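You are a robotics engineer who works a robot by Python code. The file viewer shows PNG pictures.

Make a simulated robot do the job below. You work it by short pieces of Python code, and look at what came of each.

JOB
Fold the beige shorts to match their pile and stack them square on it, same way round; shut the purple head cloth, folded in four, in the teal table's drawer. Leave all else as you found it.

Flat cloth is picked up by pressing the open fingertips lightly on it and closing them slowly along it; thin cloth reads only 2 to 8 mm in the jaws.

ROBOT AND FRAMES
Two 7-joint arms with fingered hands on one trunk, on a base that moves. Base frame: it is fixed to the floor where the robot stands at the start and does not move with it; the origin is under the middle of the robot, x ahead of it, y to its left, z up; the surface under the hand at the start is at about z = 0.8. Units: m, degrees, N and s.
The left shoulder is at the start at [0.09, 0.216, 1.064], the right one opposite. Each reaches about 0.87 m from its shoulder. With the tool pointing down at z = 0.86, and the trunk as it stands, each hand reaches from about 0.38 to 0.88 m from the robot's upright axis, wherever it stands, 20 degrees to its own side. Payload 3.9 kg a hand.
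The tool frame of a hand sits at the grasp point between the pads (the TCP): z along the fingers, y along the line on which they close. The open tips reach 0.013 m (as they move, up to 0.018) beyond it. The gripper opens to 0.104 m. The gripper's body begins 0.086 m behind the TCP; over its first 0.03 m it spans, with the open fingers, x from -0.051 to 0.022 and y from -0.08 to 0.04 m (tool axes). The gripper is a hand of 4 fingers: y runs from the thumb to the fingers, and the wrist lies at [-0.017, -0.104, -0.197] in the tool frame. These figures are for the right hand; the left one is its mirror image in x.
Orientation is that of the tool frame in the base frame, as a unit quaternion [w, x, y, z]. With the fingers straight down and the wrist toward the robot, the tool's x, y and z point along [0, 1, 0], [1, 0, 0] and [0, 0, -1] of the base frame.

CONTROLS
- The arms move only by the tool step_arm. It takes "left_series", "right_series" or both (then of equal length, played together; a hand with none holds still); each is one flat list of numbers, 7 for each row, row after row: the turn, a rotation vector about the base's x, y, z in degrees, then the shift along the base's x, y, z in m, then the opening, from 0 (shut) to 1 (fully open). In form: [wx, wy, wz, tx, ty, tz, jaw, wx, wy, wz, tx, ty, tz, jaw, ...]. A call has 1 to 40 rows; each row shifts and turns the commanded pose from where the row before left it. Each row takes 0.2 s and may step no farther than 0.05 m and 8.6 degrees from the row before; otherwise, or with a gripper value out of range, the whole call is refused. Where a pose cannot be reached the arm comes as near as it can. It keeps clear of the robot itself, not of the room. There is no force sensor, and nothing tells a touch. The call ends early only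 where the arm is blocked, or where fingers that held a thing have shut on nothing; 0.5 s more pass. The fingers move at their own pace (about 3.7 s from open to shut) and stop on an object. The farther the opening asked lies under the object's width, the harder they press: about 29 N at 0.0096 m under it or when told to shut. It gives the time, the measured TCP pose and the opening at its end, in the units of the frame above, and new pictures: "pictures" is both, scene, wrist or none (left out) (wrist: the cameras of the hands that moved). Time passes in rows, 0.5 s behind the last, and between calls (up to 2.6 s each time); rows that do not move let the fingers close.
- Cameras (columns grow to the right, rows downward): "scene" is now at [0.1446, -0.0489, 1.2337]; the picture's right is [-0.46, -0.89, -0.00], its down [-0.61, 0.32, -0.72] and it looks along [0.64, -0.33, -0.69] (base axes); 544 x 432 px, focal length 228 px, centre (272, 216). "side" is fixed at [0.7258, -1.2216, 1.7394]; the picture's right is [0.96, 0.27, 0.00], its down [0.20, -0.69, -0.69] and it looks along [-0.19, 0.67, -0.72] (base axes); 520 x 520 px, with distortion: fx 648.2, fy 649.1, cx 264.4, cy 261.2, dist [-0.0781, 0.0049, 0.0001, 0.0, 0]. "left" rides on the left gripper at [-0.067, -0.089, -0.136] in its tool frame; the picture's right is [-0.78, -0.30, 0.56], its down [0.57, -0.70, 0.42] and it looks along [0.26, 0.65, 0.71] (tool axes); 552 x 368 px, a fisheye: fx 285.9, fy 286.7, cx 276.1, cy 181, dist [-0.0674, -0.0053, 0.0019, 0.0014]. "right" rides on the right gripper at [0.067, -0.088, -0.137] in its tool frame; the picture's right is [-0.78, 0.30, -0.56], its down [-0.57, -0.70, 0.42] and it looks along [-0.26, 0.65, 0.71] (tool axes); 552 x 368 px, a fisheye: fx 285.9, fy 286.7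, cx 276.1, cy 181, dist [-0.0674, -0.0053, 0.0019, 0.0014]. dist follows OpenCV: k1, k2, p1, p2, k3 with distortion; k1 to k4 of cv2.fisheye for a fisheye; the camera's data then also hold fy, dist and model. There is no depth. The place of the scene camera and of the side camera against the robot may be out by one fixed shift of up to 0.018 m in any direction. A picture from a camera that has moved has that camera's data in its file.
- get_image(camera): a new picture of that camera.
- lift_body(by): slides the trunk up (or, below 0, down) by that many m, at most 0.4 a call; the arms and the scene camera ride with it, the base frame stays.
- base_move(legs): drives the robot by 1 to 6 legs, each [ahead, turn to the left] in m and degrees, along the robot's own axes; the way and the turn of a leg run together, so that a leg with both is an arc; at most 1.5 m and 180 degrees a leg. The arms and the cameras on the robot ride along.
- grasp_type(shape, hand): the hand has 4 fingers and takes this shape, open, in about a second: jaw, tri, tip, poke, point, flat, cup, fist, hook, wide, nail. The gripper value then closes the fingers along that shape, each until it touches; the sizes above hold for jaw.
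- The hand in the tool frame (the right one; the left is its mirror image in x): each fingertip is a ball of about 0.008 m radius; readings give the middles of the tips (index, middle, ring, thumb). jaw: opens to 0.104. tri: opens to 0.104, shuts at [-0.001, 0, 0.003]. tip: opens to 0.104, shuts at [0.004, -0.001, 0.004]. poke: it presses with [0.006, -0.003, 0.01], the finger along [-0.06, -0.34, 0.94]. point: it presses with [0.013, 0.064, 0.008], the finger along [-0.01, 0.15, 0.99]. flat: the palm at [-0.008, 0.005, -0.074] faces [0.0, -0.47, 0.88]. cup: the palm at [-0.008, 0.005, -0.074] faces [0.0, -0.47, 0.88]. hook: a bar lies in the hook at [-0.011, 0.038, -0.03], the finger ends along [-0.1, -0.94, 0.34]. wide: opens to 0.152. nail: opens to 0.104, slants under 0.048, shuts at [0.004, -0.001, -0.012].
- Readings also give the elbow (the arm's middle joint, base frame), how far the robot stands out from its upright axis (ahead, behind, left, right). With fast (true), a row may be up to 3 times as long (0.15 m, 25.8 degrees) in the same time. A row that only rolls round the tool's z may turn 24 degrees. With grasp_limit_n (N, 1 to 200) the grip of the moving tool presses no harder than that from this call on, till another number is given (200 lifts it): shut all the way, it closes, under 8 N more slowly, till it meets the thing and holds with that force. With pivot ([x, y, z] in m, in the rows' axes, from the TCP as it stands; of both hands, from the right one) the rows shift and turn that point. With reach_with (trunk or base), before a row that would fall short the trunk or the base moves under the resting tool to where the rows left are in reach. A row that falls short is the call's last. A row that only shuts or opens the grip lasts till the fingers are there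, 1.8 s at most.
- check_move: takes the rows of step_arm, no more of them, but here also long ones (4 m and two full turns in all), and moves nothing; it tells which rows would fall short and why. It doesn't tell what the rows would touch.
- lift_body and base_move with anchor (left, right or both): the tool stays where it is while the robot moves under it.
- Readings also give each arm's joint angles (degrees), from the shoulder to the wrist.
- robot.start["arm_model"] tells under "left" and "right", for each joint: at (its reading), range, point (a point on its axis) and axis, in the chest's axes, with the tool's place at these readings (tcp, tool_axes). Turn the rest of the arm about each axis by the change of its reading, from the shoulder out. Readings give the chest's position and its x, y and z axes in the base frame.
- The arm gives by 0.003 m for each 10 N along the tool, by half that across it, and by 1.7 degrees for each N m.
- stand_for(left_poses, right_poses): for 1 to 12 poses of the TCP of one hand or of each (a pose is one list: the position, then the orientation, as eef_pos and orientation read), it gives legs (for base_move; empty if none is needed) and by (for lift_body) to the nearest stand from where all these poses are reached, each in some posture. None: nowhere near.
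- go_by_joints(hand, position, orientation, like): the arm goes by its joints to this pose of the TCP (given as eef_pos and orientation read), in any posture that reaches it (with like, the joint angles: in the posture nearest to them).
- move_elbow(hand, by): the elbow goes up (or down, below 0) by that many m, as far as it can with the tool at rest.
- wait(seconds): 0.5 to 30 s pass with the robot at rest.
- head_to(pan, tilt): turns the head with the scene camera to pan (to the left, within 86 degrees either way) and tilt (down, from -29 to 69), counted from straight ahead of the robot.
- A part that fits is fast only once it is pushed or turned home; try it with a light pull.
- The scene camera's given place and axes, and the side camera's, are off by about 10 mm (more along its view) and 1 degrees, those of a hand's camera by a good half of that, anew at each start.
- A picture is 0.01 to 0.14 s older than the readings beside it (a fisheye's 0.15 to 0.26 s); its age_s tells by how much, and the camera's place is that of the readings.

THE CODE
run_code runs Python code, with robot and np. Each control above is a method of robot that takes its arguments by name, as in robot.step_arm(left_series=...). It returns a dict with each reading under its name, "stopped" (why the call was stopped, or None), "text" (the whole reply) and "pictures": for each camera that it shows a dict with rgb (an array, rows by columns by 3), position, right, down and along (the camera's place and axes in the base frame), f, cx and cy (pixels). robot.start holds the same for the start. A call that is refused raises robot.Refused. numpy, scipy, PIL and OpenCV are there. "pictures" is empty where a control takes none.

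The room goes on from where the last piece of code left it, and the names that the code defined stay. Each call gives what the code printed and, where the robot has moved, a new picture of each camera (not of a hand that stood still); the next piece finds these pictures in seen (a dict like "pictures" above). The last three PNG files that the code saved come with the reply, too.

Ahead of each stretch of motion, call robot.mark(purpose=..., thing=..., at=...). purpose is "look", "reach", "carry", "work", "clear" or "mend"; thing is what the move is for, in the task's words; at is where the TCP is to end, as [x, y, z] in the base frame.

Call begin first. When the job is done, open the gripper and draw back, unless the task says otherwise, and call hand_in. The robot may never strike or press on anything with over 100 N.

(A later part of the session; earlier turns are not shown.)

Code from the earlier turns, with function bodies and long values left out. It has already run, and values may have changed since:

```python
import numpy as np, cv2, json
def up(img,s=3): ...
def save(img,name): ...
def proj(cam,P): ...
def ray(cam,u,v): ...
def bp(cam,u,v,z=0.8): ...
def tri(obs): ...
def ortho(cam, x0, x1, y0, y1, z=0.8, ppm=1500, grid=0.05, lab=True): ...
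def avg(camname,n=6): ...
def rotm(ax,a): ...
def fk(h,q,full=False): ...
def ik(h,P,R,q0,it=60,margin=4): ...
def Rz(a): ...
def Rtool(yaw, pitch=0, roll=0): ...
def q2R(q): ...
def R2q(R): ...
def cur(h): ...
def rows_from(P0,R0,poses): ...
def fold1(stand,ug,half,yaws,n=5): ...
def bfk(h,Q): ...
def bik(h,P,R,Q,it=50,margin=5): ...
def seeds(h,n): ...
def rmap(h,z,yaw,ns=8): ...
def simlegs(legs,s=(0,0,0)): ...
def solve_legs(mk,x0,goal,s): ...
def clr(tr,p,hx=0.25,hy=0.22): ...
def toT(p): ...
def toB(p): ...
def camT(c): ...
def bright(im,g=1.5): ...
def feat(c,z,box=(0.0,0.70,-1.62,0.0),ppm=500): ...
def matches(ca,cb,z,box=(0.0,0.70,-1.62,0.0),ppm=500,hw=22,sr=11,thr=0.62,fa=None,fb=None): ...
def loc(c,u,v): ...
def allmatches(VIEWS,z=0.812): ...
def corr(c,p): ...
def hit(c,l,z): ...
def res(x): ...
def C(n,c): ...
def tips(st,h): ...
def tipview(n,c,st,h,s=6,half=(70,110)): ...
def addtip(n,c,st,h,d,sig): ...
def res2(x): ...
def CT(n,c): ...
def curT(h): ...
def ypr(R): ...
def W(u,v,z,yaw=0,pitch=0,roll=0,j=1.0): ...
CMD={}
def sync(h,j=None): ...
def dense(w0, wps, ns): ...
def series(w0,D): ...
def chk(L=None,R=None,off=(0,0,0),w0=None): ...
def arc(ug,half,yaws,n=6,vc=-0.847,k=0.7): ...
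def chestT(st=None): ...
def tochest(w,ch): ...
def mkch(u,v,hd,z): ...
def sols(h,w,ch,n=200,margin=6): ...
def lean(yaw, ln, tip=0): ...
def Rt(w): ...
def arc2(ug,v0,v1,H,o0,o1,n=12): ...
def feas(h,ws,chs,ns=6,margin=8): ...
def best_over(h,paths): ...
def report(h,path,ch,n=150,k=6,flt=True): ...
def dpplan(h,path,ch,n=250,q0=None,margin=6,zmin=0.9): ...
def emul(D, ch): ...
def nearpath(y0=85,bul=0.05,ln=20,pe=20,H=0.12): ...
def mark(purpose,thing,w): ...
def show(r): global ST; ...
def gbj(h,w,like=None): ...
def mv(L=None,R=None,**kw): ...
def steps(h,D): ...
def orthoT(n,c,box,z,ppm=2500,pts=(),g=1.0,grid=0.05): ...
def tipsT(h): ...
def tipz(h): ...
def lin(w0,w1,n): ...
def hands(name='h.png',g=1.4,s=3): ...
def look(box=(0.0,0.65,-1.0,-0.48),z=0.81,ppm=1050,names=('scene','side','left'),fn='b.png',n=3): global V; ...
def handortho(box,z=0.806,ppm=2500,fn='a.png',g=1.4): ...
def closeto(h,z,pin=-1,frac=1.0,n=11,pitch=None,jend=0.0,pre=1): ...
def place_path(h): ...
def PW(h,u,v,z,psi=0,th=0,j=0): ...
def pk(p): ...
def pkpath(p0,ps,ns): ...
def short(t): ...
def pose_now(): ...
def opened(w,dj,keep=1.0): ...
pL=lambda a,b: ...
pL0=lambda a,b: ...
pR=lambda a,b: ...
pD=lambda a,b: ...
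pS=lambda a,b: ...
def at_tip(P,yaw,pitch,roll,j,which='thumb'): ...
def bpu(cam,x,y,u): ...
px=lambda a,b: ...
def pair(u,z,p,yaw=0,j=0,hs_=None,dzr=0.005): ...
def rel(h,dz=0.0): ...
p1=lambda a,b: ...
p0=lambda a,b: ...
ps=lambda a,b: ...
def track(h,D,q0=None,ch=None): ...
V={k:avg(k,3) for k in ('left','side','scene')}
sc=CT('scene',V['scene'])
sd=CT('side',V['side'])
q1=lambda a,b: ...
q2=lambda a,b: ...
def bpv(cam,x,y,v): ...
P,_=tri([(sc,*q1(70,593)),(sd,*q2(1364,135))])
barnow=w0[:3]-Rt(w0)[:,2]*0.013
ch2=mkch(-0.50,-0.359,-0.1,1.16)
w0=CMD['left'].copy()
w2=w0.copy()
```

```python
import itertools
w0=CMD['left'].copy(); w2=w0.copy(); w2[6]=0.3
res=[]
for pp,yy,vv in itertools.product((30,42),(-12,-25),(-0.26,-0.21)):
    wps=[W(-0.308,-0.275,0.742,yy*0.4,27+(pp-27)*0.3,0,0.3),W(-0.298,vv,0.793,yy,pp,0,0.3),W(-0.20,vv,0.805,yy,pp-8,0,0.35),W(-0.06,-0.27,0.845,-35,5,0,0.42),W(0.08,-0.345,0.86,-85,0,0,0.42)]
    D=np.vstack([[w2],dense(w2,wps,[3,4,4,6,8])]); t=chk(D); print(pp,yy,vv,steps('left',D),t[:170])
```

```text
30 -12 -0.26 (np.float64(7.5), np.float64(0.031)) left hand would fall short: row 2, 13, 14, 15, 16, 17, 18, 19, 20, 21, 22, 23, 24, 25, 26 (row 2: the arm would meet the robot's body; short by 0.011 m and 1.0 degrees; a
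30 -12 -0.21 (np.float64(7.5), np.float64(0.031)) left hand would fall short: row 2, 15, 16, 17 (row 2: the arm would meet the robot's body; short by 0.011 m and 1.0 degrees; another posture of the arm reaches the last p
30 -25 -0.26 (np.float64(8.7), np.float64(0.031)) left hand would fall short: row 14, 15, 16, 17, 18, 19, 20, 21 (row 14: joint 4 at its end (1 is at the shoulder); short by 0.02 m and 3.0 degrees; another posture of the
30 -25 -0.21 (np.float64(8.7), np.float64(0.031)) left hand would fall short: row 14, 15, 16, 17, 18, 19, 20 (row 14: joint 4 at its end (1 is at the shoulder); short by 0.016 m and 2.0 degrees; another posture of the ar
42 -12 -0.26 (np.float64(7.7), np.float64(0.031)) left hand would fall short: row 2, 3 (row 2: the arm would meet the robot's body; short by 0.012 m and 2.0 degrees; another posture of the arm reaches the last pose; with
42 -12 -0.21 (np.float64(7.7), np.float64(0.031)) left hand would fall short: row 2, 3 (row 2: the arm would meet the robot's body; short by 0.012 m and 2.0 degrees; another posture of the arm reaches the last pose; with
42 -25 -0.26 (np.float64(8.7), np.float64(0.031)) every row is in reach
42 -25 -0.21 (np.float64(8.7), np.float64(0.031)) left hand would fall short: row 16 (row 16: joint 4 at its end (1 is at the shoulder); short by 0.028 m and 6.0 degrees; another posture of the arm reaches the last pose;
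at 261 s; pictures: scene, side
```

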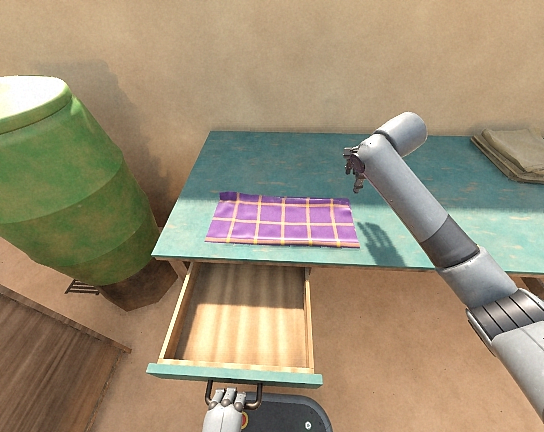

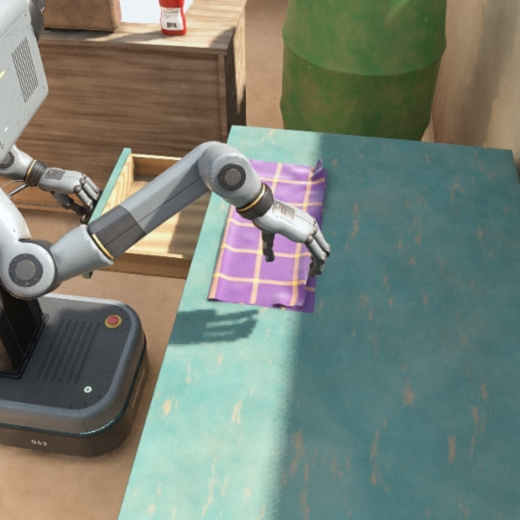

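```python
r=show(robot.base_move(legs=[[-0.03,0]])); sync('left'); sync('right'); print(CMD, tipsT('left'))
V={k:avg(k,3) for k in ('left','side','scene')}
save(np.hstack([up(V['scene']['rgb'][240:420,150:350],5),up(V['side']['rgb'][130:310,40:220],5)]),'a.png')
```

```text
t 262.6 stopped None chestT [-0.498 -0.359  1.16 ] hd -0.1
left [-0.3245, -0.2779, 0.7074] [-0.4 27.2 -0.2] open 0.0 q [-64.2, 28.0, -40.3, 113.5, -126.4, -37.0, 128.1] el [-0.697 -0.062  1.042]
right [0.1847, -0.5622, 0.9218] [ 0.1  1.9 -0.2] open 0.0627 q [37.2, 32.4, -24.5, 94.9, 24.7, -80.3, 34.2] el [-0.226 -0.703  0.984]
{'left': array([-0.325, -0.278,  0.707, -0.37 , 27.194, -0.178,  0.   ]), 'right': array([ 0.185, -0.562,  0.922,  0.11 ,  1.854, -0.213,  0.6  ])} [[-0.317 -0.284  0.707]
 [-0.32  -0.267  0.705]
 [-0.319 -0.247  0.71 ]
 [-0.327 -0.277  0.705]]
at 263 s; pictures: scene, right, left, side, a.png
```

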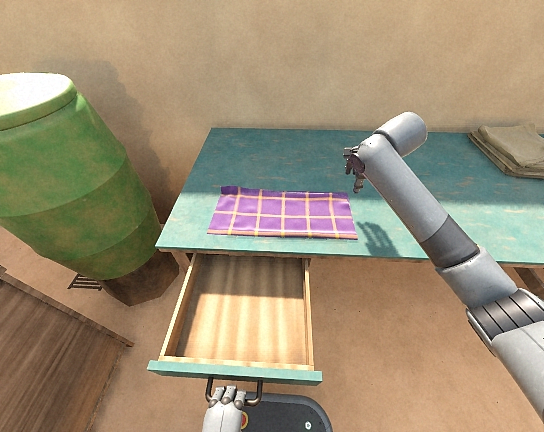

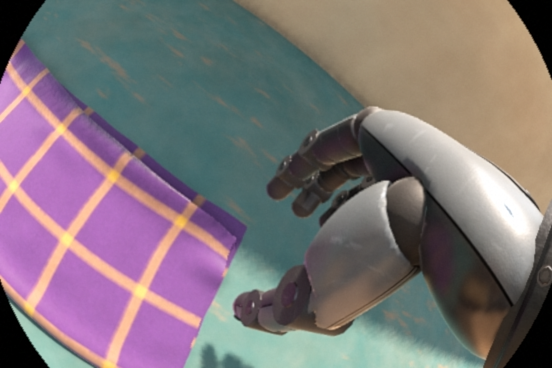

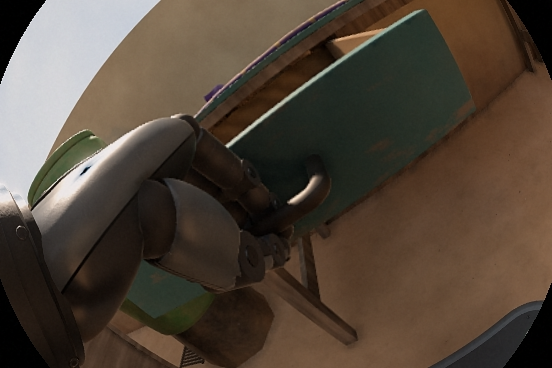

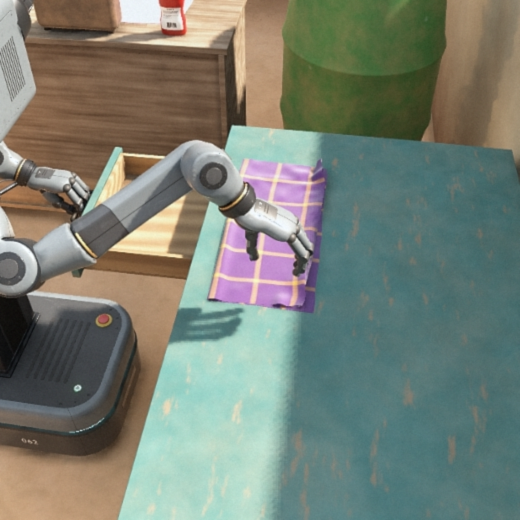

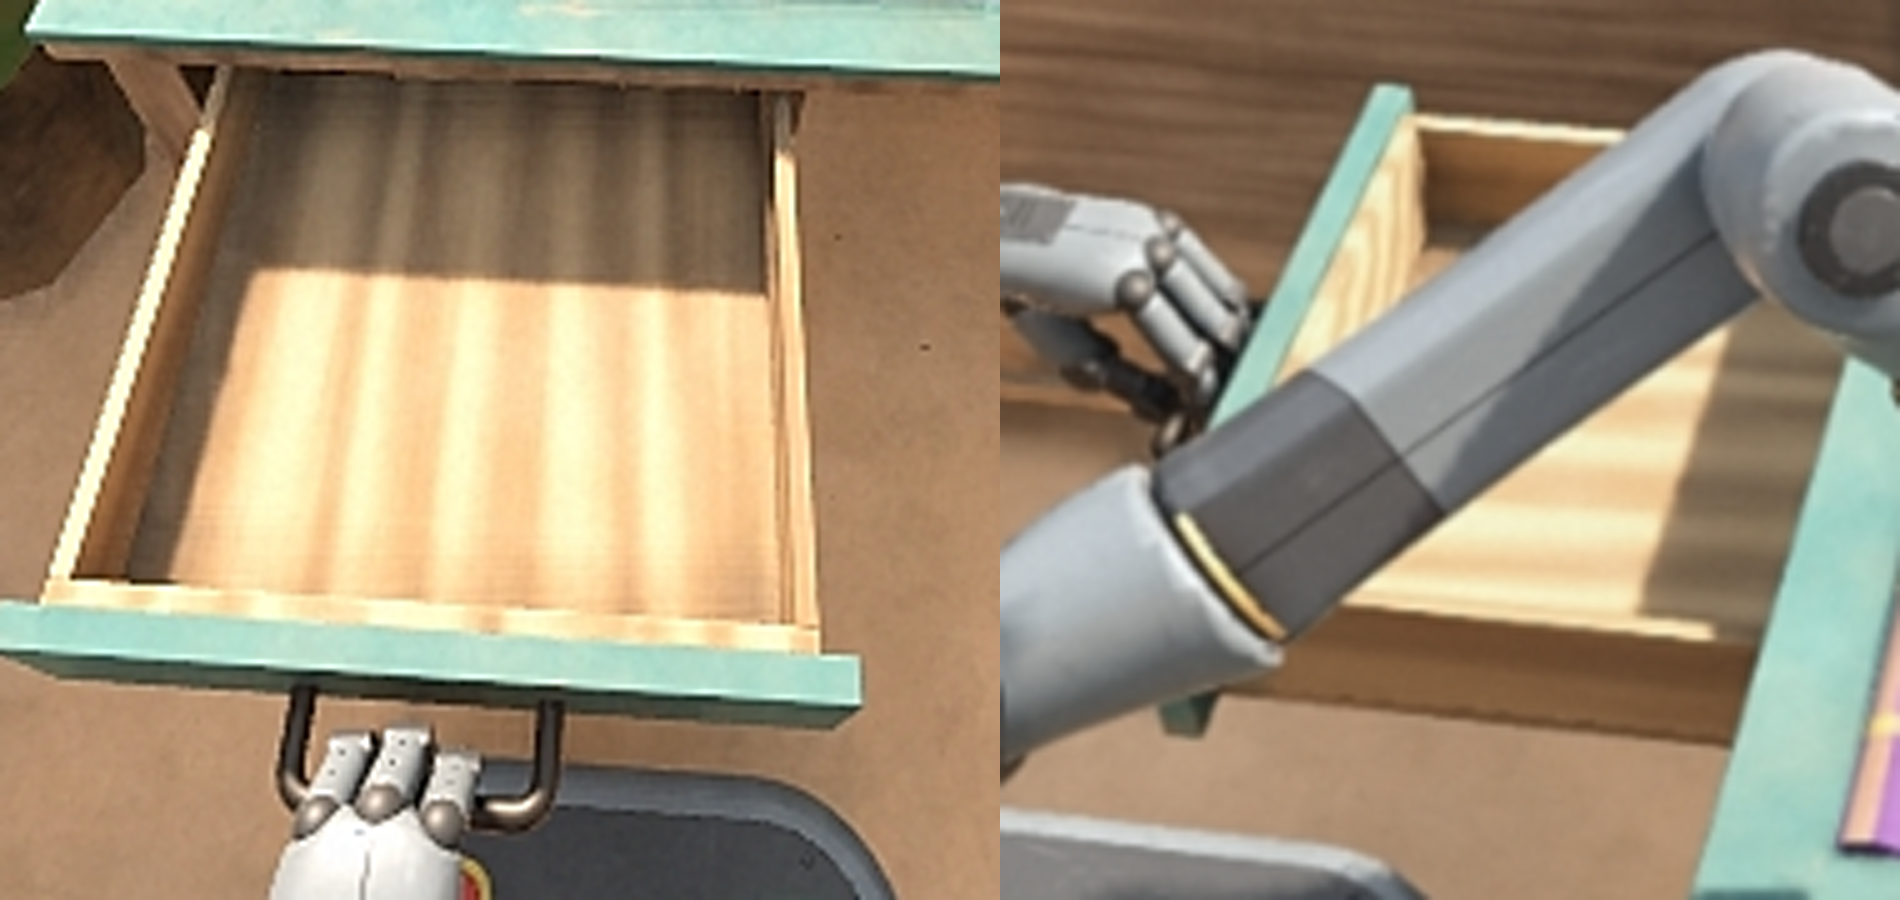

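```python
qL=[39,25,-38,91,69,-76,-42]; qR=[64,11,-34,39,74,-69,-58]
for (bu,bv,hd) in [(-0.498,-0.359,0),(-0.60,-0.359,0),(-0.64,-0.359,0),(-0.64,-0.375,12)]:
    ch=mkch(bu,bv,hd,1.16)
    for h,u,yaw,q in(('left',-0.205,-90,qL),('right',-0.095,80,qR)):
        w0=W(u+0.29,-0.362,0.82,yaw); 
        D=dense(w0,[W(u+0.29,-0.362,1.04,yaw),W(u,-0.385,1.04,yaw),W(u,-0.385,0.92,yaw),W(u,-0.165,0.715,yaw)],[6,8,4,8])
        t=track(h,D[8:],q,ch); print((bu,bv,hd),h,t[:,7].max().round(1),t[5].round(0),t[9].round(0),t[-1].round(0))
```

```text
(-0.498, -0.359, 0) left 36.9 [  41.   17.  -28.  140.   77. -111.    8.   35.] [   8.    6.  -40.  140.   40. -111.  -21.   24.] [ -26.    2.   -2.  130.   41. -105.  -84.    0.]
(-0.498, -0.359, 0) right 0.3 [  38.   34.  -20.  138.   77. -100.    1.    0.] [ 22.  37. -31. 137.  62. -87. -11.   0.] [ 27.   5. -62.  90.  33. -60. -10.   0.]
(-0.6, -0.359, 0) left 0.3 [ 45.  30. -27. 133.  79. -97.  -3.   0.] [ 31.  32. -38. 132.  65. -86. -14.   0.] [  1.  54. -27. 118.  78. -66. -59.   0.]
(-0.6, -0.359, 0) right 0.3 [ 47.  32. -22. 116.  77. -96. -11.   0.] [ 34.  32. -29. 116.  67. -86. -20.   0.] [ 41.  -0. -55.  69.  47. -56. -23.   0.]
(-0.64, -0.359, 0) left 0.5 [ 48.  29. -27. 125.  79. -97.  -8.   0.] [ 35.  31. -37. 124.  67. -86. -18.   0.] [  7.  50. -28. 110.  78. -69. -61.   0.]
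(-0.64, -0.359, 0) right 12.1 [ 60.  46. -36. 108.  90. -80. -15.   0.] [ 49.  45. -44. 108.  81. -70. -20.   0.] [ 54.   2. -64.  58.  65. -47. -25.   0.]
(-0.64, -0.375, 12) left 0.3 [ 56.  19. -34. 115.  80. -96. -15.   0.] [ 43.  21. -44. 114.  70. -86. -23.   0.] [ 23.  41. -38. 100.  78. -74. -65.   0.]
(-0.64, -0.375, 12) right 0.5 [ 40.  43. -13. 117.  79. -95. -11.   0.] [ 28.  42. -20. 117.  70. -84. -19.   0.] [ 39.   9. -47.  72.  47. -56. -22.   0.]
at 263 s; pictures: none, as the robot has not moved
```

```python
du=-0.028
w0=CMD['left'].copy(); w2=w0.copy(); w2[6]=0.3; w2[0]-=0.002
pp,yy,vv=42,-25,-0.26
hl=W(0.085,-0.358,0.855,-90,0.6,0,0.5); hr=W(0.18,-0.361,0.862,82,0.6,0,0.5)
wps=[W(-0.308+du,-0.275,0.742,yy*0.4,27+(pp-27)*0.3,0,0.3),W(-0.298+du,vv,0.797,yy,pp,0,0.3),W(-0.20+du,vv,0.808,yy,pp-8,0,0.35),W(-0.06+du,-0.27,0.85,-35,5,0,0.45),hl]
DL=np.vstack([[w2],dense(w2,wps,[3,4,4,7,10])])
DR=np.vstack([np.tile(CMD['right'],(9,1)),dense(CMD['right'],[W(0.19,-0.42,0.90,55,1,0,0.5),hr],[12,8])])
print(len(DL),len(DR),steps('left',DL),steps('right',DR)); t=chk(DL,DR); print(t)
gl=hl.copy(); gl[2]=0.81; gr=hr.copy(); gr[2]=0.816
print(chk(np.vstack([DL,lin(hl,gl,3)]),np.vstack([DR,lin(hr,gr,3)])))
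```

```text
29 29 (np.float64(7.7), np.float64(0.031)) (np.float64(5.2), np.float64(0.014))
left hand would fall short: row 16, 17 (row 16: joint 4 at its end (1 is at the shoulder); short by 0.02 m and 5.0 degrees; another posture of the arm reaches the last pose; with reach_with the robot looks for a place from which the rows are in reach)
left hand would fall short: row 16, 17 (row 16: joint 4 at its end (1 is at the shoulder); short by 0.02 m and 5.0 degrees; another posture of the arm reaches the last pose; with reach_with the robot looks for a place from which the rows are in reach)
at 263 s; pictures: scene, side
```

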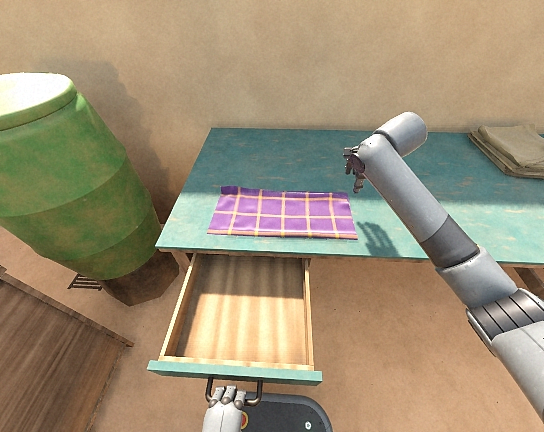

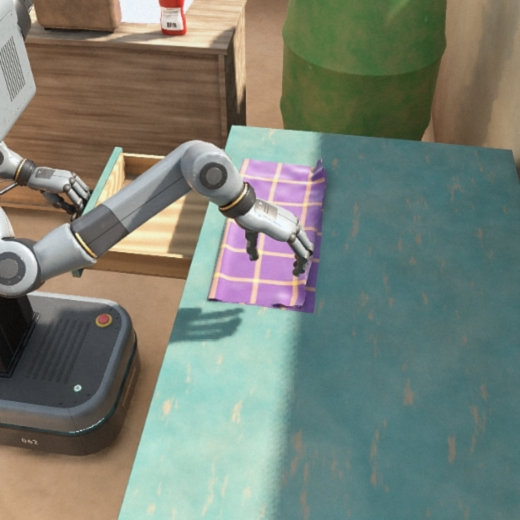

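```python
for pp,yy,p3,z3,p4,z4 in [(42,-22,32,0.802,12,0.83),(38,-18,30,0.80,12,0.825),(40,-18,33,0.80,15,0.83),(36,-20,28,0.797,10,0.82)]:
    wps=[W(-0.308+du,-0.275,0.742,-10,27+(pp-27)*0.3,0,0.3),W(-0.298+du,vv,0.795,yy,pp,0,0.3),W(-0.20+du,-0.265,z3,yy,p3,0,0.35),W(-0.075,-0.28,z4,-25,p4,0,0.45),W(0.0,-0.315,0.86,-52,4,0,0.5),hl]
    DL=np.vstack([[w2],dense(w2,wps,[3,4,4,6,5,6])])
    print(pp,yy,steps('left',DL),chk(DL)[:160]); print(track('left',DL)[[4,7,11,14,17,22,28]].round(0))
```

```text
42 -22 (np.float64(7.0), np.float64(0.031)) every row is in reach
[[ -60.   48.  -43.  122. -128.  -41.  133.    0.]
 [ -56.   61.  -42.  126. -132.  -45.  142.    0.]
 [ -56.   43.  -28.  133. -109.  -12.  117.    0.]
 [ -56.  -10.  -13.  137. -143.   43.  122.    0.]
 [ -31.  -19.   -5.  133. -160.   67.  133.   11.]
 [   9.   -5.    2.  112. -154.   92.  136.    0.]
 [  40.   -0.    5.   68. -142.   97.  105.    0.]]
38 -18 (np.float64(6.8), np.float64(0.031)) every row is in reach
[[ -61.   47.  -43.  123. -126.  -39.  131.    0.]
 [ -60.   57.  -41.  128. -128.  -42.  136.    0.]
 [ -61.   34.  -29.  133. -106.   -9.  108.    0.]
 [ -53.   -3.  -14.  138. -150.   39.  135.    0.]
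 [ -20.    8.  -10.  133. -160.   65.  163.    0.]
 [  11.   10.   -6.  110. -143.   86.  147.    0.]
 [  41.    9.   -7.   66. -128.   92.  110.    0.]]
40 -18 (np.float64(6.8), np.float64(0.031)) every row is in reach
[[ -61.   47.  -43.  122. -127.  -40.  132.    0.]
 [ -59.   57.  -42.  127. -130.  -44.  138.    0.]
 [ -57.   40.  -31.  132. -110.  -16.  117.    0.]
 [ -58.   -9.  -15.  136. -139.   36.  118.    0.]
 [ -28.   -7.   -7.  134. -160.   63.  146.    0.]
 [   9.   -2.    0.  111. -151.   90.  138.    0.]
 [  40.    2.    2.   67. -139.   96.  106.    0.]]
36 -20 (np.float64(6.8), np.float64(0.031)) every row is in reach
[[ -62.   47.  -43.  123. -125.  -38.  129.    0.]
 [ -61.   59.  -40.  130. -126.  -39.  135.    0.]
 [ -62.   30.  -29.  133.  -94.   -5.   92.    0.]
 [ -26.   46.  -47.  139.  -31.  -45.   50.    0.]
 [  -2.   45.  -46.  137.   -1.  -61.   41.    0.]
 [  27.   48.  -44.  125.   45.  -61.   14.    0.]
 [  53.   35.  -48.   88.   85.  -69.  -41.    0.]]
at 263 s; pictures: scene, side
```

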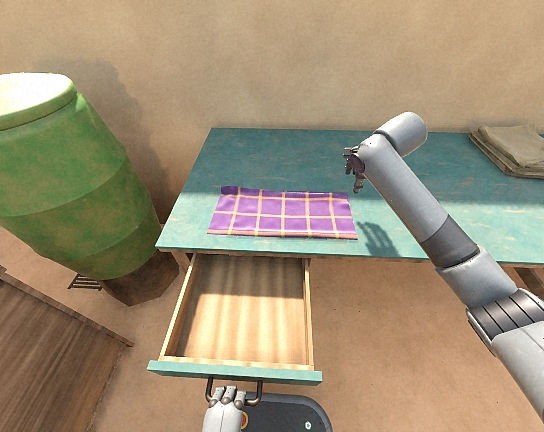

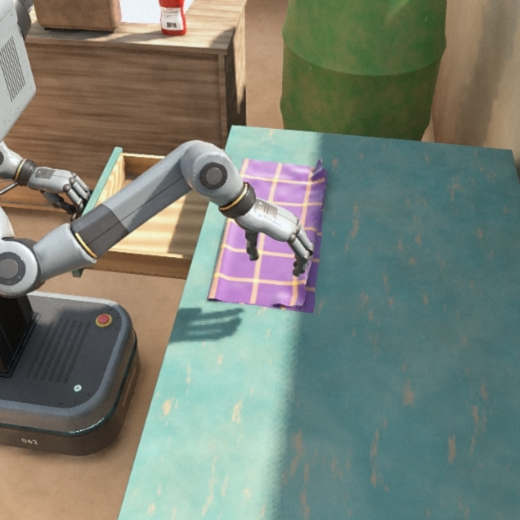

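```python
for pp,yy,y3,p3,v3,z3,y4,p4,z4 in [(34,-16,-3,26,-0.265,0.795,-10,10,0.82),(32,-14,0,24,-0.25,0.792,-8,8,0.815),(34,-18,-6,24,-0.24,0.792,-12,8,0.815),(32,-14,0,20,-0.265,0.785,-8,6,0.815)]:
    wps=[W(-0.308+du,-0.275,0.742,-10,27+(pp-27)*0.3,0,0.3),W(-0.298+du,vv,0.793,yy,pp,0,0.3),W(-0.20+du,v3,z3,y3,p3,0,0.35),W(-0.075,-0.28,z4,y4,p4,0,0.45),W(0.0,-0.315,0.86,-42,3,0,0.5),hl]
    DL=np.vstack([[w2],dense(w2,wps,[3,4,4,6,5,7])])
    print(pp,yy,steps('left',DL),chk(DL)[:160]); print(track('left',DL)[[4,7,9,11,14,17,22,28]].round(0))
```

```text
34 -16 (np.float64(7.9), np.float64(0.031)) every row is in reach
[[ -62.   46.  -43.  124. -123.  -38.  127.    0.]
 [ -62.   56.  -41.  130. -123.  -40.  130.    0.]
 [ -62.   45.  -40.  131. -113.  -35.  117.    0.]
 [ -62.   24.  -41.  132.  -92.  -26.   86.    0.]
 [ -43.   13.  -45.  135.  -46.  -45.   36.    0.]
 [ -20.    7.  -39.  132.  -23.  -67.   21.    0.]
 [   9.    8.  -26.  122.   18.  -86.   -5.    0.]
 [  35.   11.  -20.   92.   53.  -90.  -41.    0.]]
32 -14 (np.float64(8.3), np.float64(0.031)) every row is in reach
[[ -62.   46.  -44.  124. -121.  -38.  125.    0.]
 [ -62.   55.  -43.  130. -118.  -40.  125.    0.]
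 [ -62.   46.  -42.  132. -107.  -37.  113.    0.]
 [ -62.   25.  -41.  132.  -86.  -29.   82.    0.]
 [ -41.   14.  -45.  135.  -45.  -49.   38.    0.]
 [ -19.    6.  -39.  131.  -24.  -70.   23.    0.]
 [   9.    8.  -26.  123.   18.  -86.   -5.    0.]
 [  35.   11.  -21.   92.   53.  -90.  -41.    0.]]
34 -18 (np.float64(7.4), np.float64(0.031)) every row is in reach
[[ -62.   47.  -43.  124. -123.  -38.  128.    0.]
 [ -62.   57.  -40.  130. -123.  -38.  131.    0.]
 [ -62.   50.  -37.  132. -111.  -33.  120.    0.]
 [ -62.   29.  -37.  134.  -82.  -23.   80.    0.]
 [ -35.   26.  -44.  138.  -37.  -51.   42.    0.]
 [ -13.   19.  -41.  133.  -16.  -71.   31.    0.]
 [  13.   21.  -31.  124.   25.  -81.    5.    0.]
 [  38.   21.  -29.   93.   62.  -83.  -36.    0.]]
32 -14 (np.float64(8.3), np.float64(0.031)) left hand would fall short: row 13, 14, 15, 16, 17, 18, 19, 20, 21, 22, 23 (row 13: the arm would meet the robot's body; short by 0.008 m and 1.0 degrees; anoth
[[ -62.   46.  -44.  124. -121.  -38.  125.    0.]
 [ -62.   55.  -43.  130. -118.  -40.  125.    0.]
 [ -62.   43.  -43.  132. -105.  -35.  108.    0.]
 [ -61.   20.  -45.  132.  -78.  -32.   70.    0.]
 [ -40.    9.  -46.  134.  -42.  -54.   33.    0.]
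 [ -19.    2.  -38.  130.  -24.  -72.   19.    0.]
 [   8.    4.  -24.  122.   15.  -87.   -9.    0.]
 [  34.    8.  -18.   91.   50.  -93.  -43.    0.]]
at 263 s; pictures: scene, side
```

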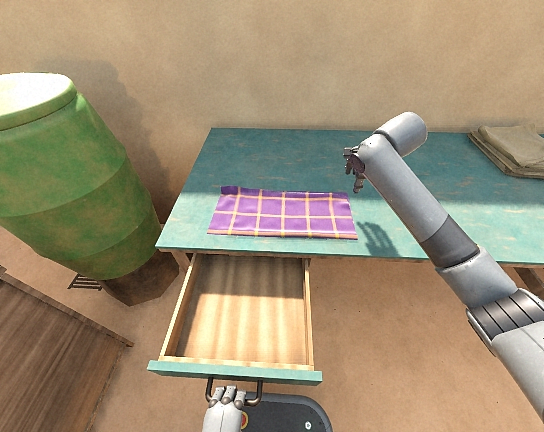

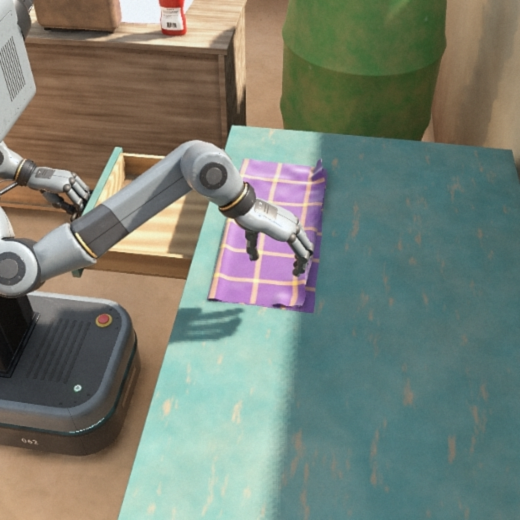

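```python
wps=[W(-0.308+du,-0.275,0.742,-10,28.5,0,0.3),W(-0.298+du,vv,0.795,-14,32,0,0.3),W(-0.20+du,-0.25,0.796,-1,24,0,0.35),W(-0.075,-0.28,0.82,-9,8,0,0.45),W(0.0,-0.315,0.862,-42,3,0,0.5),hl]
DL=np.vstack([[w2],dense(w2,wps,[3,4,4,6,5,8])])
DR=np.vstack([np.tile(CMD['right'],(11,1)),dense(CMD['right'],[W(0.19,-0.42,0.90,55,1,0,0.5),hr],[12,8])])
print(len(DL),len(DR),steps('left',DL),steps('right',DR)); t=chk(DL,DR); print(t)
if 'every row' in t:
    mark('reach','purple head cloth, middle stripe',gr)
    r=mv(DL,DR,pictures='both',grasp_limit_n=200)
    handortho((0.02,0.30,-0.50,-0.22),z=0.806,ppm=3000,g=1.0)
    print(tipsT('left'),tipsT('right'))
```

```text
31 31 (np.float64(8.0), np.float64(0.031)) (np.float64(5.2), np.float64(0.014))
left hand would fall short: row 14, 15, 16, 17, 18, 19, 20, 21, 22, 23, 24, 25, 26, 27, 28 (row 14: the arm would meet the robot's body; short by 0.028 m and 3.0 degrees; another posture of the arm reaches the last pose; with reach_with the robot looks for a place from which the rows are in reach)
at 263 s; pictures: scene, side
```

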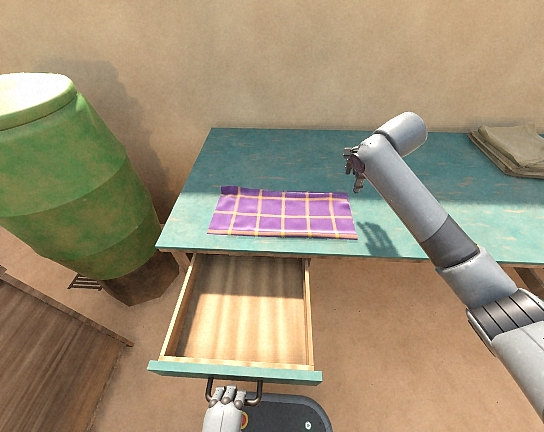

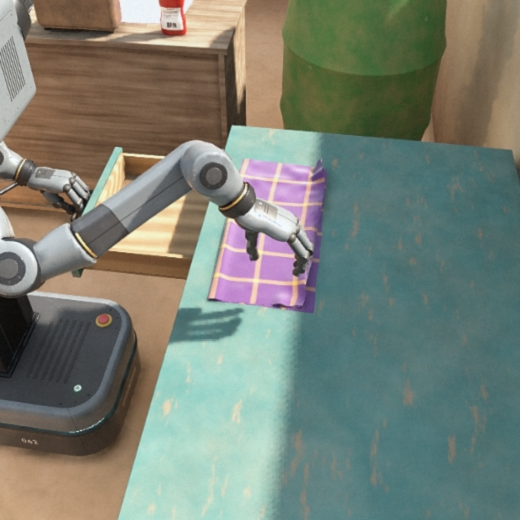

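```python
def path(v2,v3,y3,p3,z3,v4,y4,p4,z4,dz=0):
    wps=[W(-0.308+du,-0.275,0.742,-10,28.5,0,0.3),W(-0.298+du,v2,0.795+dz,-15,33,0,0.3),W(-0.20+du,v3,z3+dz,y3,p3,0,0.35),W(-0.095,v4,z4+dz,y4,p4,0,0.45),W(-0.005,-0.30,0.858,-38,4,0,0.5),hl]
    return np.vstack([[w2],dense(w2,wps,[3,4,4,5,6,8])])
for a in [(-0.25,-0.22,-2,27,0.794,-0.24,-6,16,0.805),(-0.245,-0.20,-2,26,0.794,-0.22,-6,14,0.805),(-0.25,-0.235,-4,28,0.792,-0.26,-8,16,0.80)]:
    for dz in (0,0.008):
        DL=path(*a,dz=dz); print(a,dz,steps('left',DL),chk(DL)[:120])
    print(track('left',path(*a))[[7,9,11,14,17,22,28]].round(0))
```

```text
(-0.25, -0.22, -2, 27, 0.794, -0.24, -6, 16, 0.805) 0 (np.float64(7.1), np.float64(0.032)) every row is in reach
(-0.25, -0.22, -2, 27, 0.794, -0.24, -6, 16, 0.805) 0.008 (np.float64(7.1), np.float64(0.032)) every row is in reach
[[ -62.   58.  -41.  131. -119.  -41.  129.    0.]
 [ -62.   52.  -38.  132. -109.  -38.  121.    0.]
 [ -61.   35.  -35.  133.  -90.  -29.   97.    0.]
 [ -40.   27.  -40.  136.  -46.  -42.   52.    0.]
 [ -19.   26.  -40.  134.  -21.  -61.   39.    0.]
 [  12.   30.  -33.  127.   25.  -76.   14.    0.]
 [  37.   28.  -34.  100.   63.  -76.  -26.    0.]]
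(-0.245, -0.2, -2, 26, 0.794, -0.22, -6, 14, 0.805) 0 (np.float64(7.1), np.float64(0.033)) every row is in reach
(-0.245, -0.2, -2, 26, 0.794, -0.22, -6, 14, 0.805) 0.008 (np.float64(7.1), np.float64(0.033)) every row is in reach
[[ -62.   59.  -41.  131. -119.  -42.  129.    0.]
 [ -62.   56.  -37.  133. -107.  -39.  122.    0.]
 [ -60.   41.  -33.  135.  -85.  -31.   98.    0.]
 [ -37.   37.  -39.  138.  -41.  -46.   58.    0.]
 [ -15.   36.  -39.  136.  -16.  -62.   45.    0.]
 [  16.   38.  -38.  128.   28.  -71.   21.    0.]
 [  41.   34.  -40.  100.   68.  -70.  -23.    0.]]
(-0.25, -0.235, -4, 28, 0.792, -0.26, -8, 16, 0.8) 0 (np.float64(7.3), np.float64(0.031)) every row is in reach
(-0.25, -0.235, -4, 28, 0.792, -0.26, -8, 16, 0.8) 0.008 (np.float64(7.3), np.float64(0.031)) every row is in reach
[[ -62.   58.  -41.  131. -119.  -41.  128.    0.]
 [ -62.   51.  -38.  132. -111.  -36.  121.    0.]
 [ -61.   33.  -35.  132.  -95.  -25.   98.    0.]
 [ -41.   23.  -41.  134.  -47.  -40.   48.    0.]
 [ -19.   21.  -41.  132.  -22.  -60.   34.    0.]
 [  10.   25.  -31.  127.   23.  -78.   10.    0.]
 [  35.   24.  -31.   99.   60.  -79.  -28.    0.]]
at 263 s; pictures: scene, side
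```

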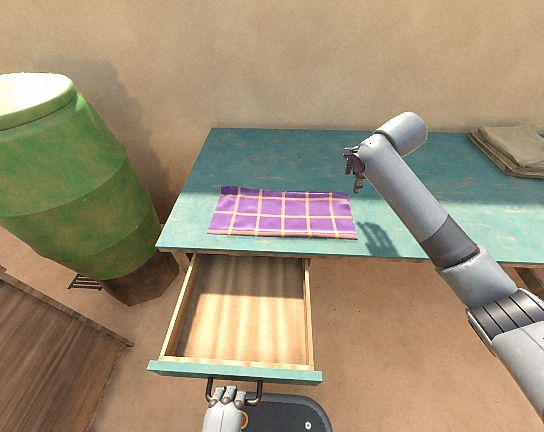

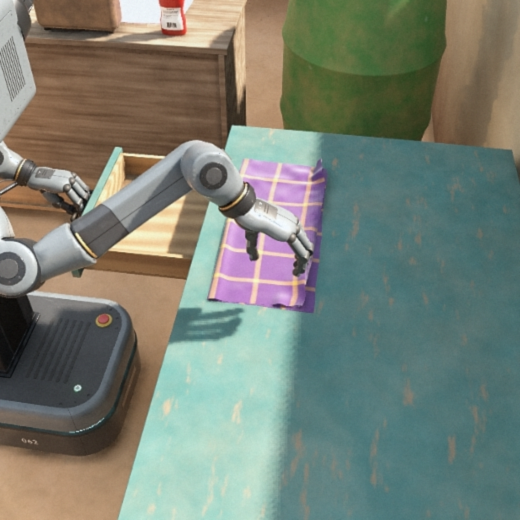

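```python
DL=path(-0.25,-0.22,-2,27,0.794,-0.24,-6,16,0.805,dz=0.002)
print(DL[15:24,[0,2]].round(3).tolist())
print(len(DL),len(DR)); t=chk(DL,DR); print(t)
if 'every row' in t:
    mark('reach','purple head cloth, middle stripe',gr)
    r=mv(DL,DR,pictures='both',grasp_limit_n=200)
    handortho((0.02,0.30,-0.50,-0.22),z=0.806,ppm=3000,g=1.0)
    print(tipsT('left'),tipsT('right'))
```

```text
[[-0.117, 0.804], [-0.095, 0.807], [-0.077, 0.813], [-0.06, 0.823], [-0.045, 0.835], [-0.031, 0.846], [-0.018, 0.855], [-0.005, 0.858], [0.008, 0.858]]
31 31
every row is in reach
t 270.0 stopped None chestT [-0.5   -0.358  1.159] hd -0.1
left [0.084, -0.3576, 0.8549] [-89.9   0.7  -0. ] open 0.0517 q [50.1, 31.4, -43.8, 87.1, 81.4, -72.6, -41.1] el [-0.18  -0.04   1.023]
right [0.18, -0.3614, 0.8614] [82.   1.  -0.1] open 0.0528 q [60.4, 16.0, -33.0, 55.3, 73.4, -75.0, -50.6] el [-0.149 -0.594  1.047]
[[ 0.074 -0.39   0.852]
 [ 0.095 -0.391  0.852]
 [ 0.116 -0.391  0.855]
 [ 0.085 -0.322  0.851]] [[ 0.175 -0.326  0.858]
 [ 0.196 -0.329  0.858]
 [ 0.216 -0.332  0.861]
 [ 0.176 -0.397  0.858]]
at 270 s; pictures: scene, right, left, side, a.png
```

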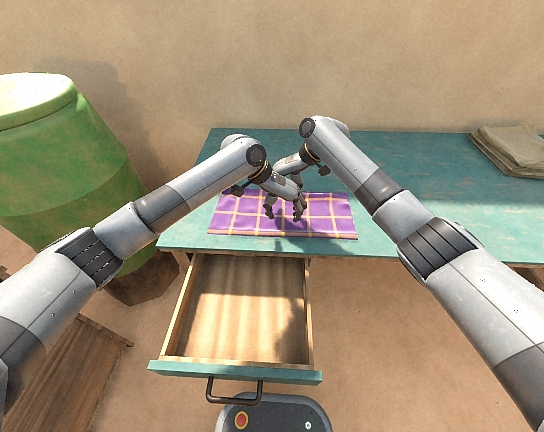

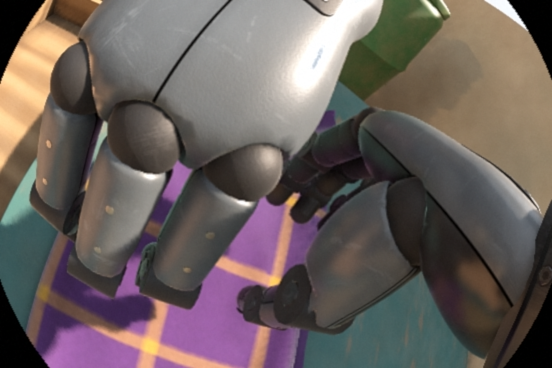

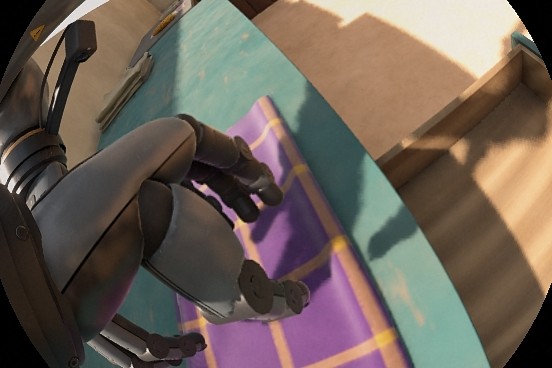

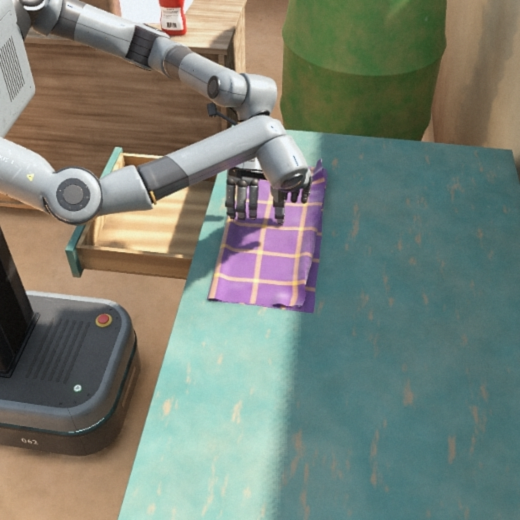

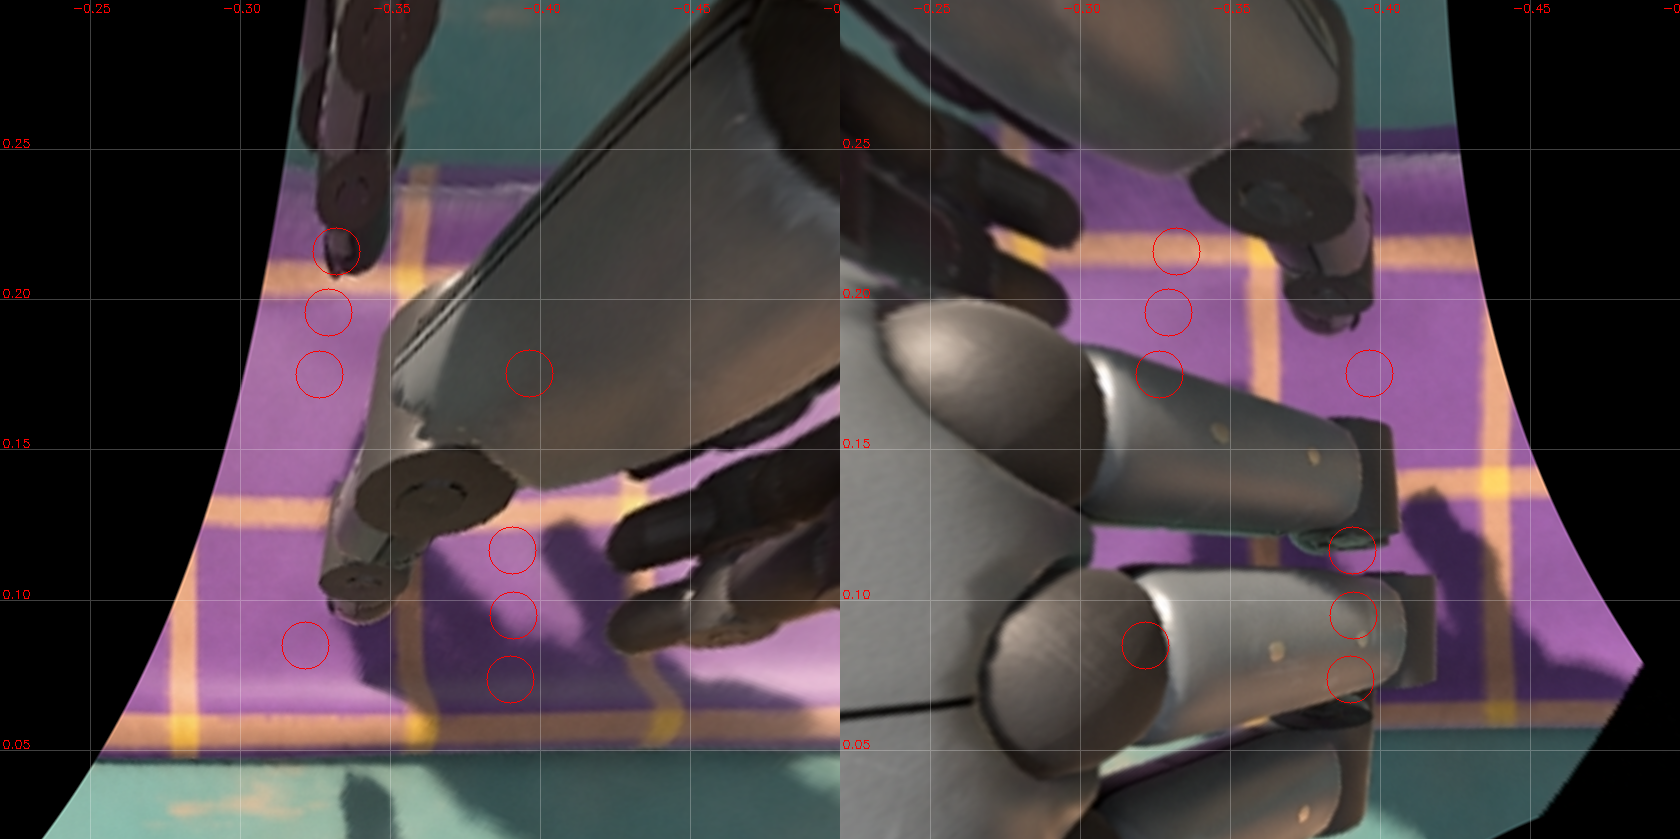

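```python
gl=W(0.081,-0.357,0.811,-90,0.6,0,0.5); gr=W(0.18,-0.361,0.8175,82,0.6,0,0.5)
DL=dense(CMD['left'],[W(0.081,-0.357,0.822,-90,0.6,0,0.5),gl],[3,3]); DR=dense(CMD['right'],[W(0.18,-0.361,0.829,82,0.6,0,0.5),gr],[3,3])
print(short(chk(DL,DR)))
r=mv(DL,DR,pictures='both'); print(tipsT('left'),tipsT('right'))
handortho((0.02,0.30,-0.50,-0.22),z=0.806,ppm=3000,g=1.0)
```

```text
every row is in reach
t 271.6 stopped None chestT [-0.5   -0.358  1.159] hd -0.1
left [0.08, -0.3568, 0.8104] [-90.    0.6  -0.2] open 0.0517 q [47.2, 29.8, -45.7, 84.4, 79.5, -69.2, -44.3] el [-0.189 -0.045  1.007]
right [0.1806, -0.3606, 0.8177] [82.   0.9 -0.1] open 0.0528 q [59.6, 13.3, -33.8, 48.9, 73.2, -71.1, -55.5] el [-0.152 -0.581  1.04 ]
[[ 0.07  -0.389  0.807]
 [ 0.091 -0.39   0.807]
 [ 0.112 -0.39   0.811]
 [ 0.081 -0.321  0.807]] [[ 0.176 -0.326  0.814]
 [ 0.197 -0.329  0.814]
 [ 0.217 -0.332  0.817]
 [ 0.176 -0.396  0.814]]
at 272 s; pictures: scene, right, left, side, a.png
```

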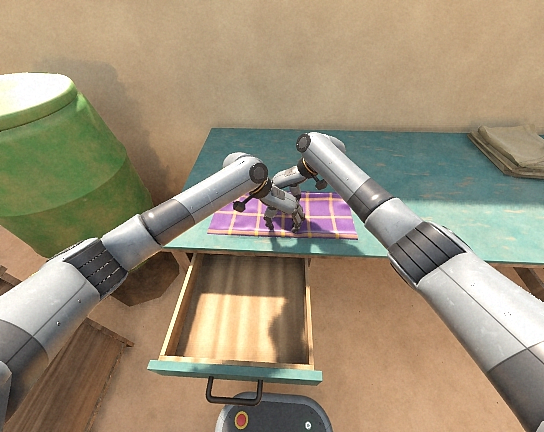

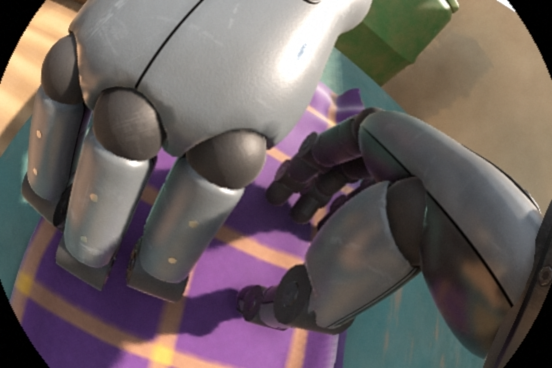

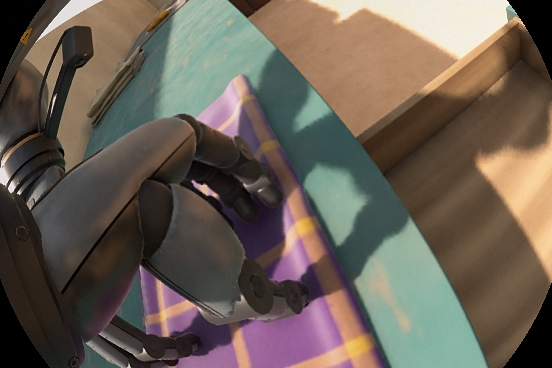

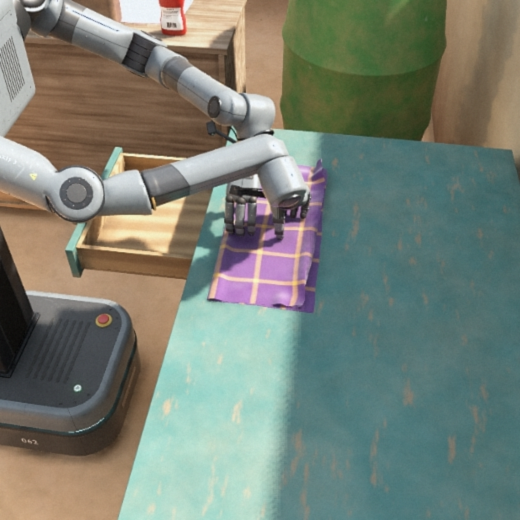

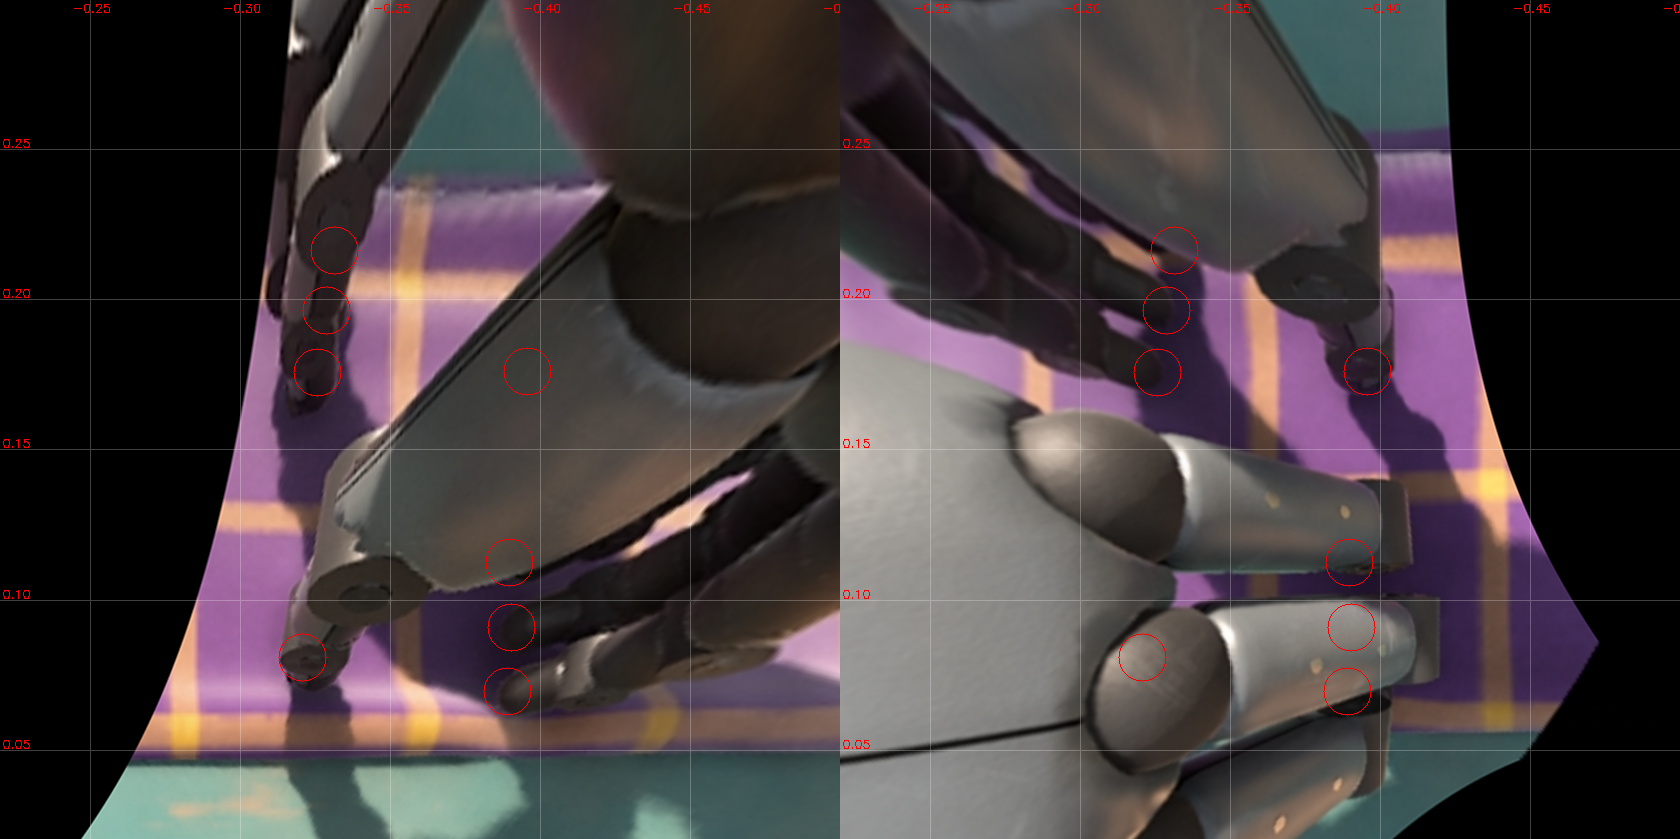

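```python
gl[2]=0.8075; gr[2]=0.8142
r=mv(lin(CMD['left'],gl,2),lin(CMD['right'],gr,2),pictures='none'); print(tipsT('left'),tipsT('right'))
print(curT('left')[0][2]-gl[2],curT('right')[0][2]-gr[2])
```

```text
t 272.3 stopped None chestT [-0.5   -0.359  1.16 ] hd -0.1
left [0.0798, -0.3575, 0.8095] [-89.9   0.5  -0. ] open 0.0519 q [47.3, 29.6, -45.9, 84.1, 79.3, -69.1, -44.4] el [-0.189 -0.045  1.007]
right [0.1793, -0.3608, 0.816] [82.   0.8 -0.2] open 0.0528 q [59.5, 13.2, -33.9, 48.6, 73.1, -70.9, -55.7] el [-0.152 -0.58   1.04 ]
[[ 0.069 -0.39   0.806]
 [ 0.091 -0.391  0.806]
 [ 0.112 -0.391  0.81 ]
 [ 0.081 -0.322  0.806]] [[ 0.175 -0.326  0.812]
 [ 0.195 -0.329  0.812]
 [ 0.215 -0.332  0.816]
 [ 0.175 -0.396  0.812]]
0.0020000000000000018 0.0017999999999999128
at 272 s; pictures: scene, side
```

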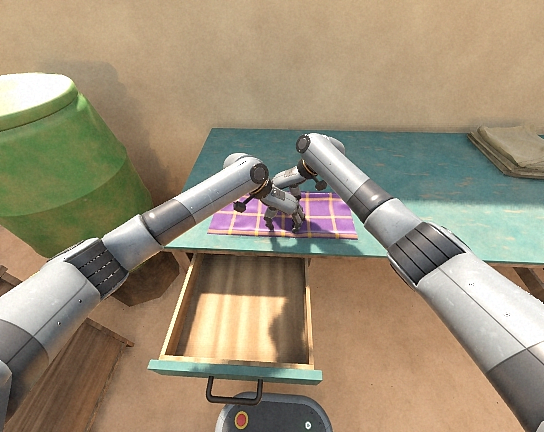

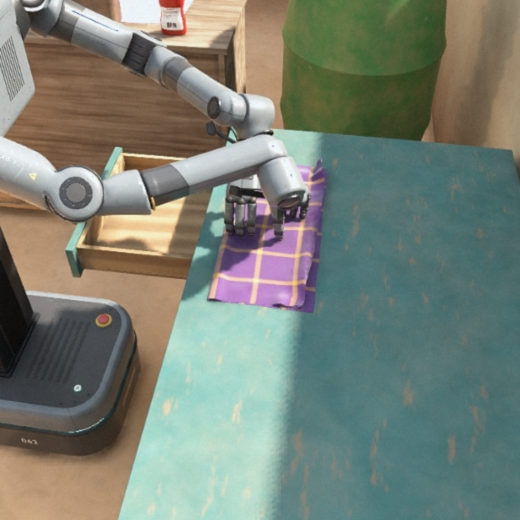

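```python
DL=closeto('left',0.807,pin=0,n=14); DR=closeto('right',0.8137,pin=0,n=14)
mark('work','purple head cloth, second fold',gr)
r=mv(DL,DR,pictures='both'); print(tipsT('left'),tipsT('right'))
look(box=(-0.02,0.33,-0.65,-0.08),z=0.803,ppm=1500,names=('scene','side'))
hands(g=1.2)
```

```text
t 278.1 stopped None chestT [-0.5   -0.359  1.159] hd -0.1
left [0.08, -0.3572, 0.8086] [-89.9   0.7  -0. ] open 0.0068 q [47.1, 29.6, -45.8, 84.0, 79.5, -69.0, -44.7] el [-0.19  -0.045  1.006]
right [0.1788, -0.3609, 0.815] [82.   0.7 -0.2] open 0.0046 q [59.4, 13.2, -34.0, 48.9, 73.0, -70.9, -55.5] el [-0.153 -0.581  1.039]
[[ 0.072 -0.368  0.806]
 [ 0.091 -0.368  0.805]
 [ 0.11  -0.364  0.808]
 [ 0.078 -0.354  0.808]] [[ 0.173 -0.349  0.812]
 [ 0.191 -0.353  0.812]
 [ 0.209 -0.358  0.815]
 [ 0.178 -0.362  0.816]]
at 278 s; pictures: scene, right, left, side, b.png, h.png
```

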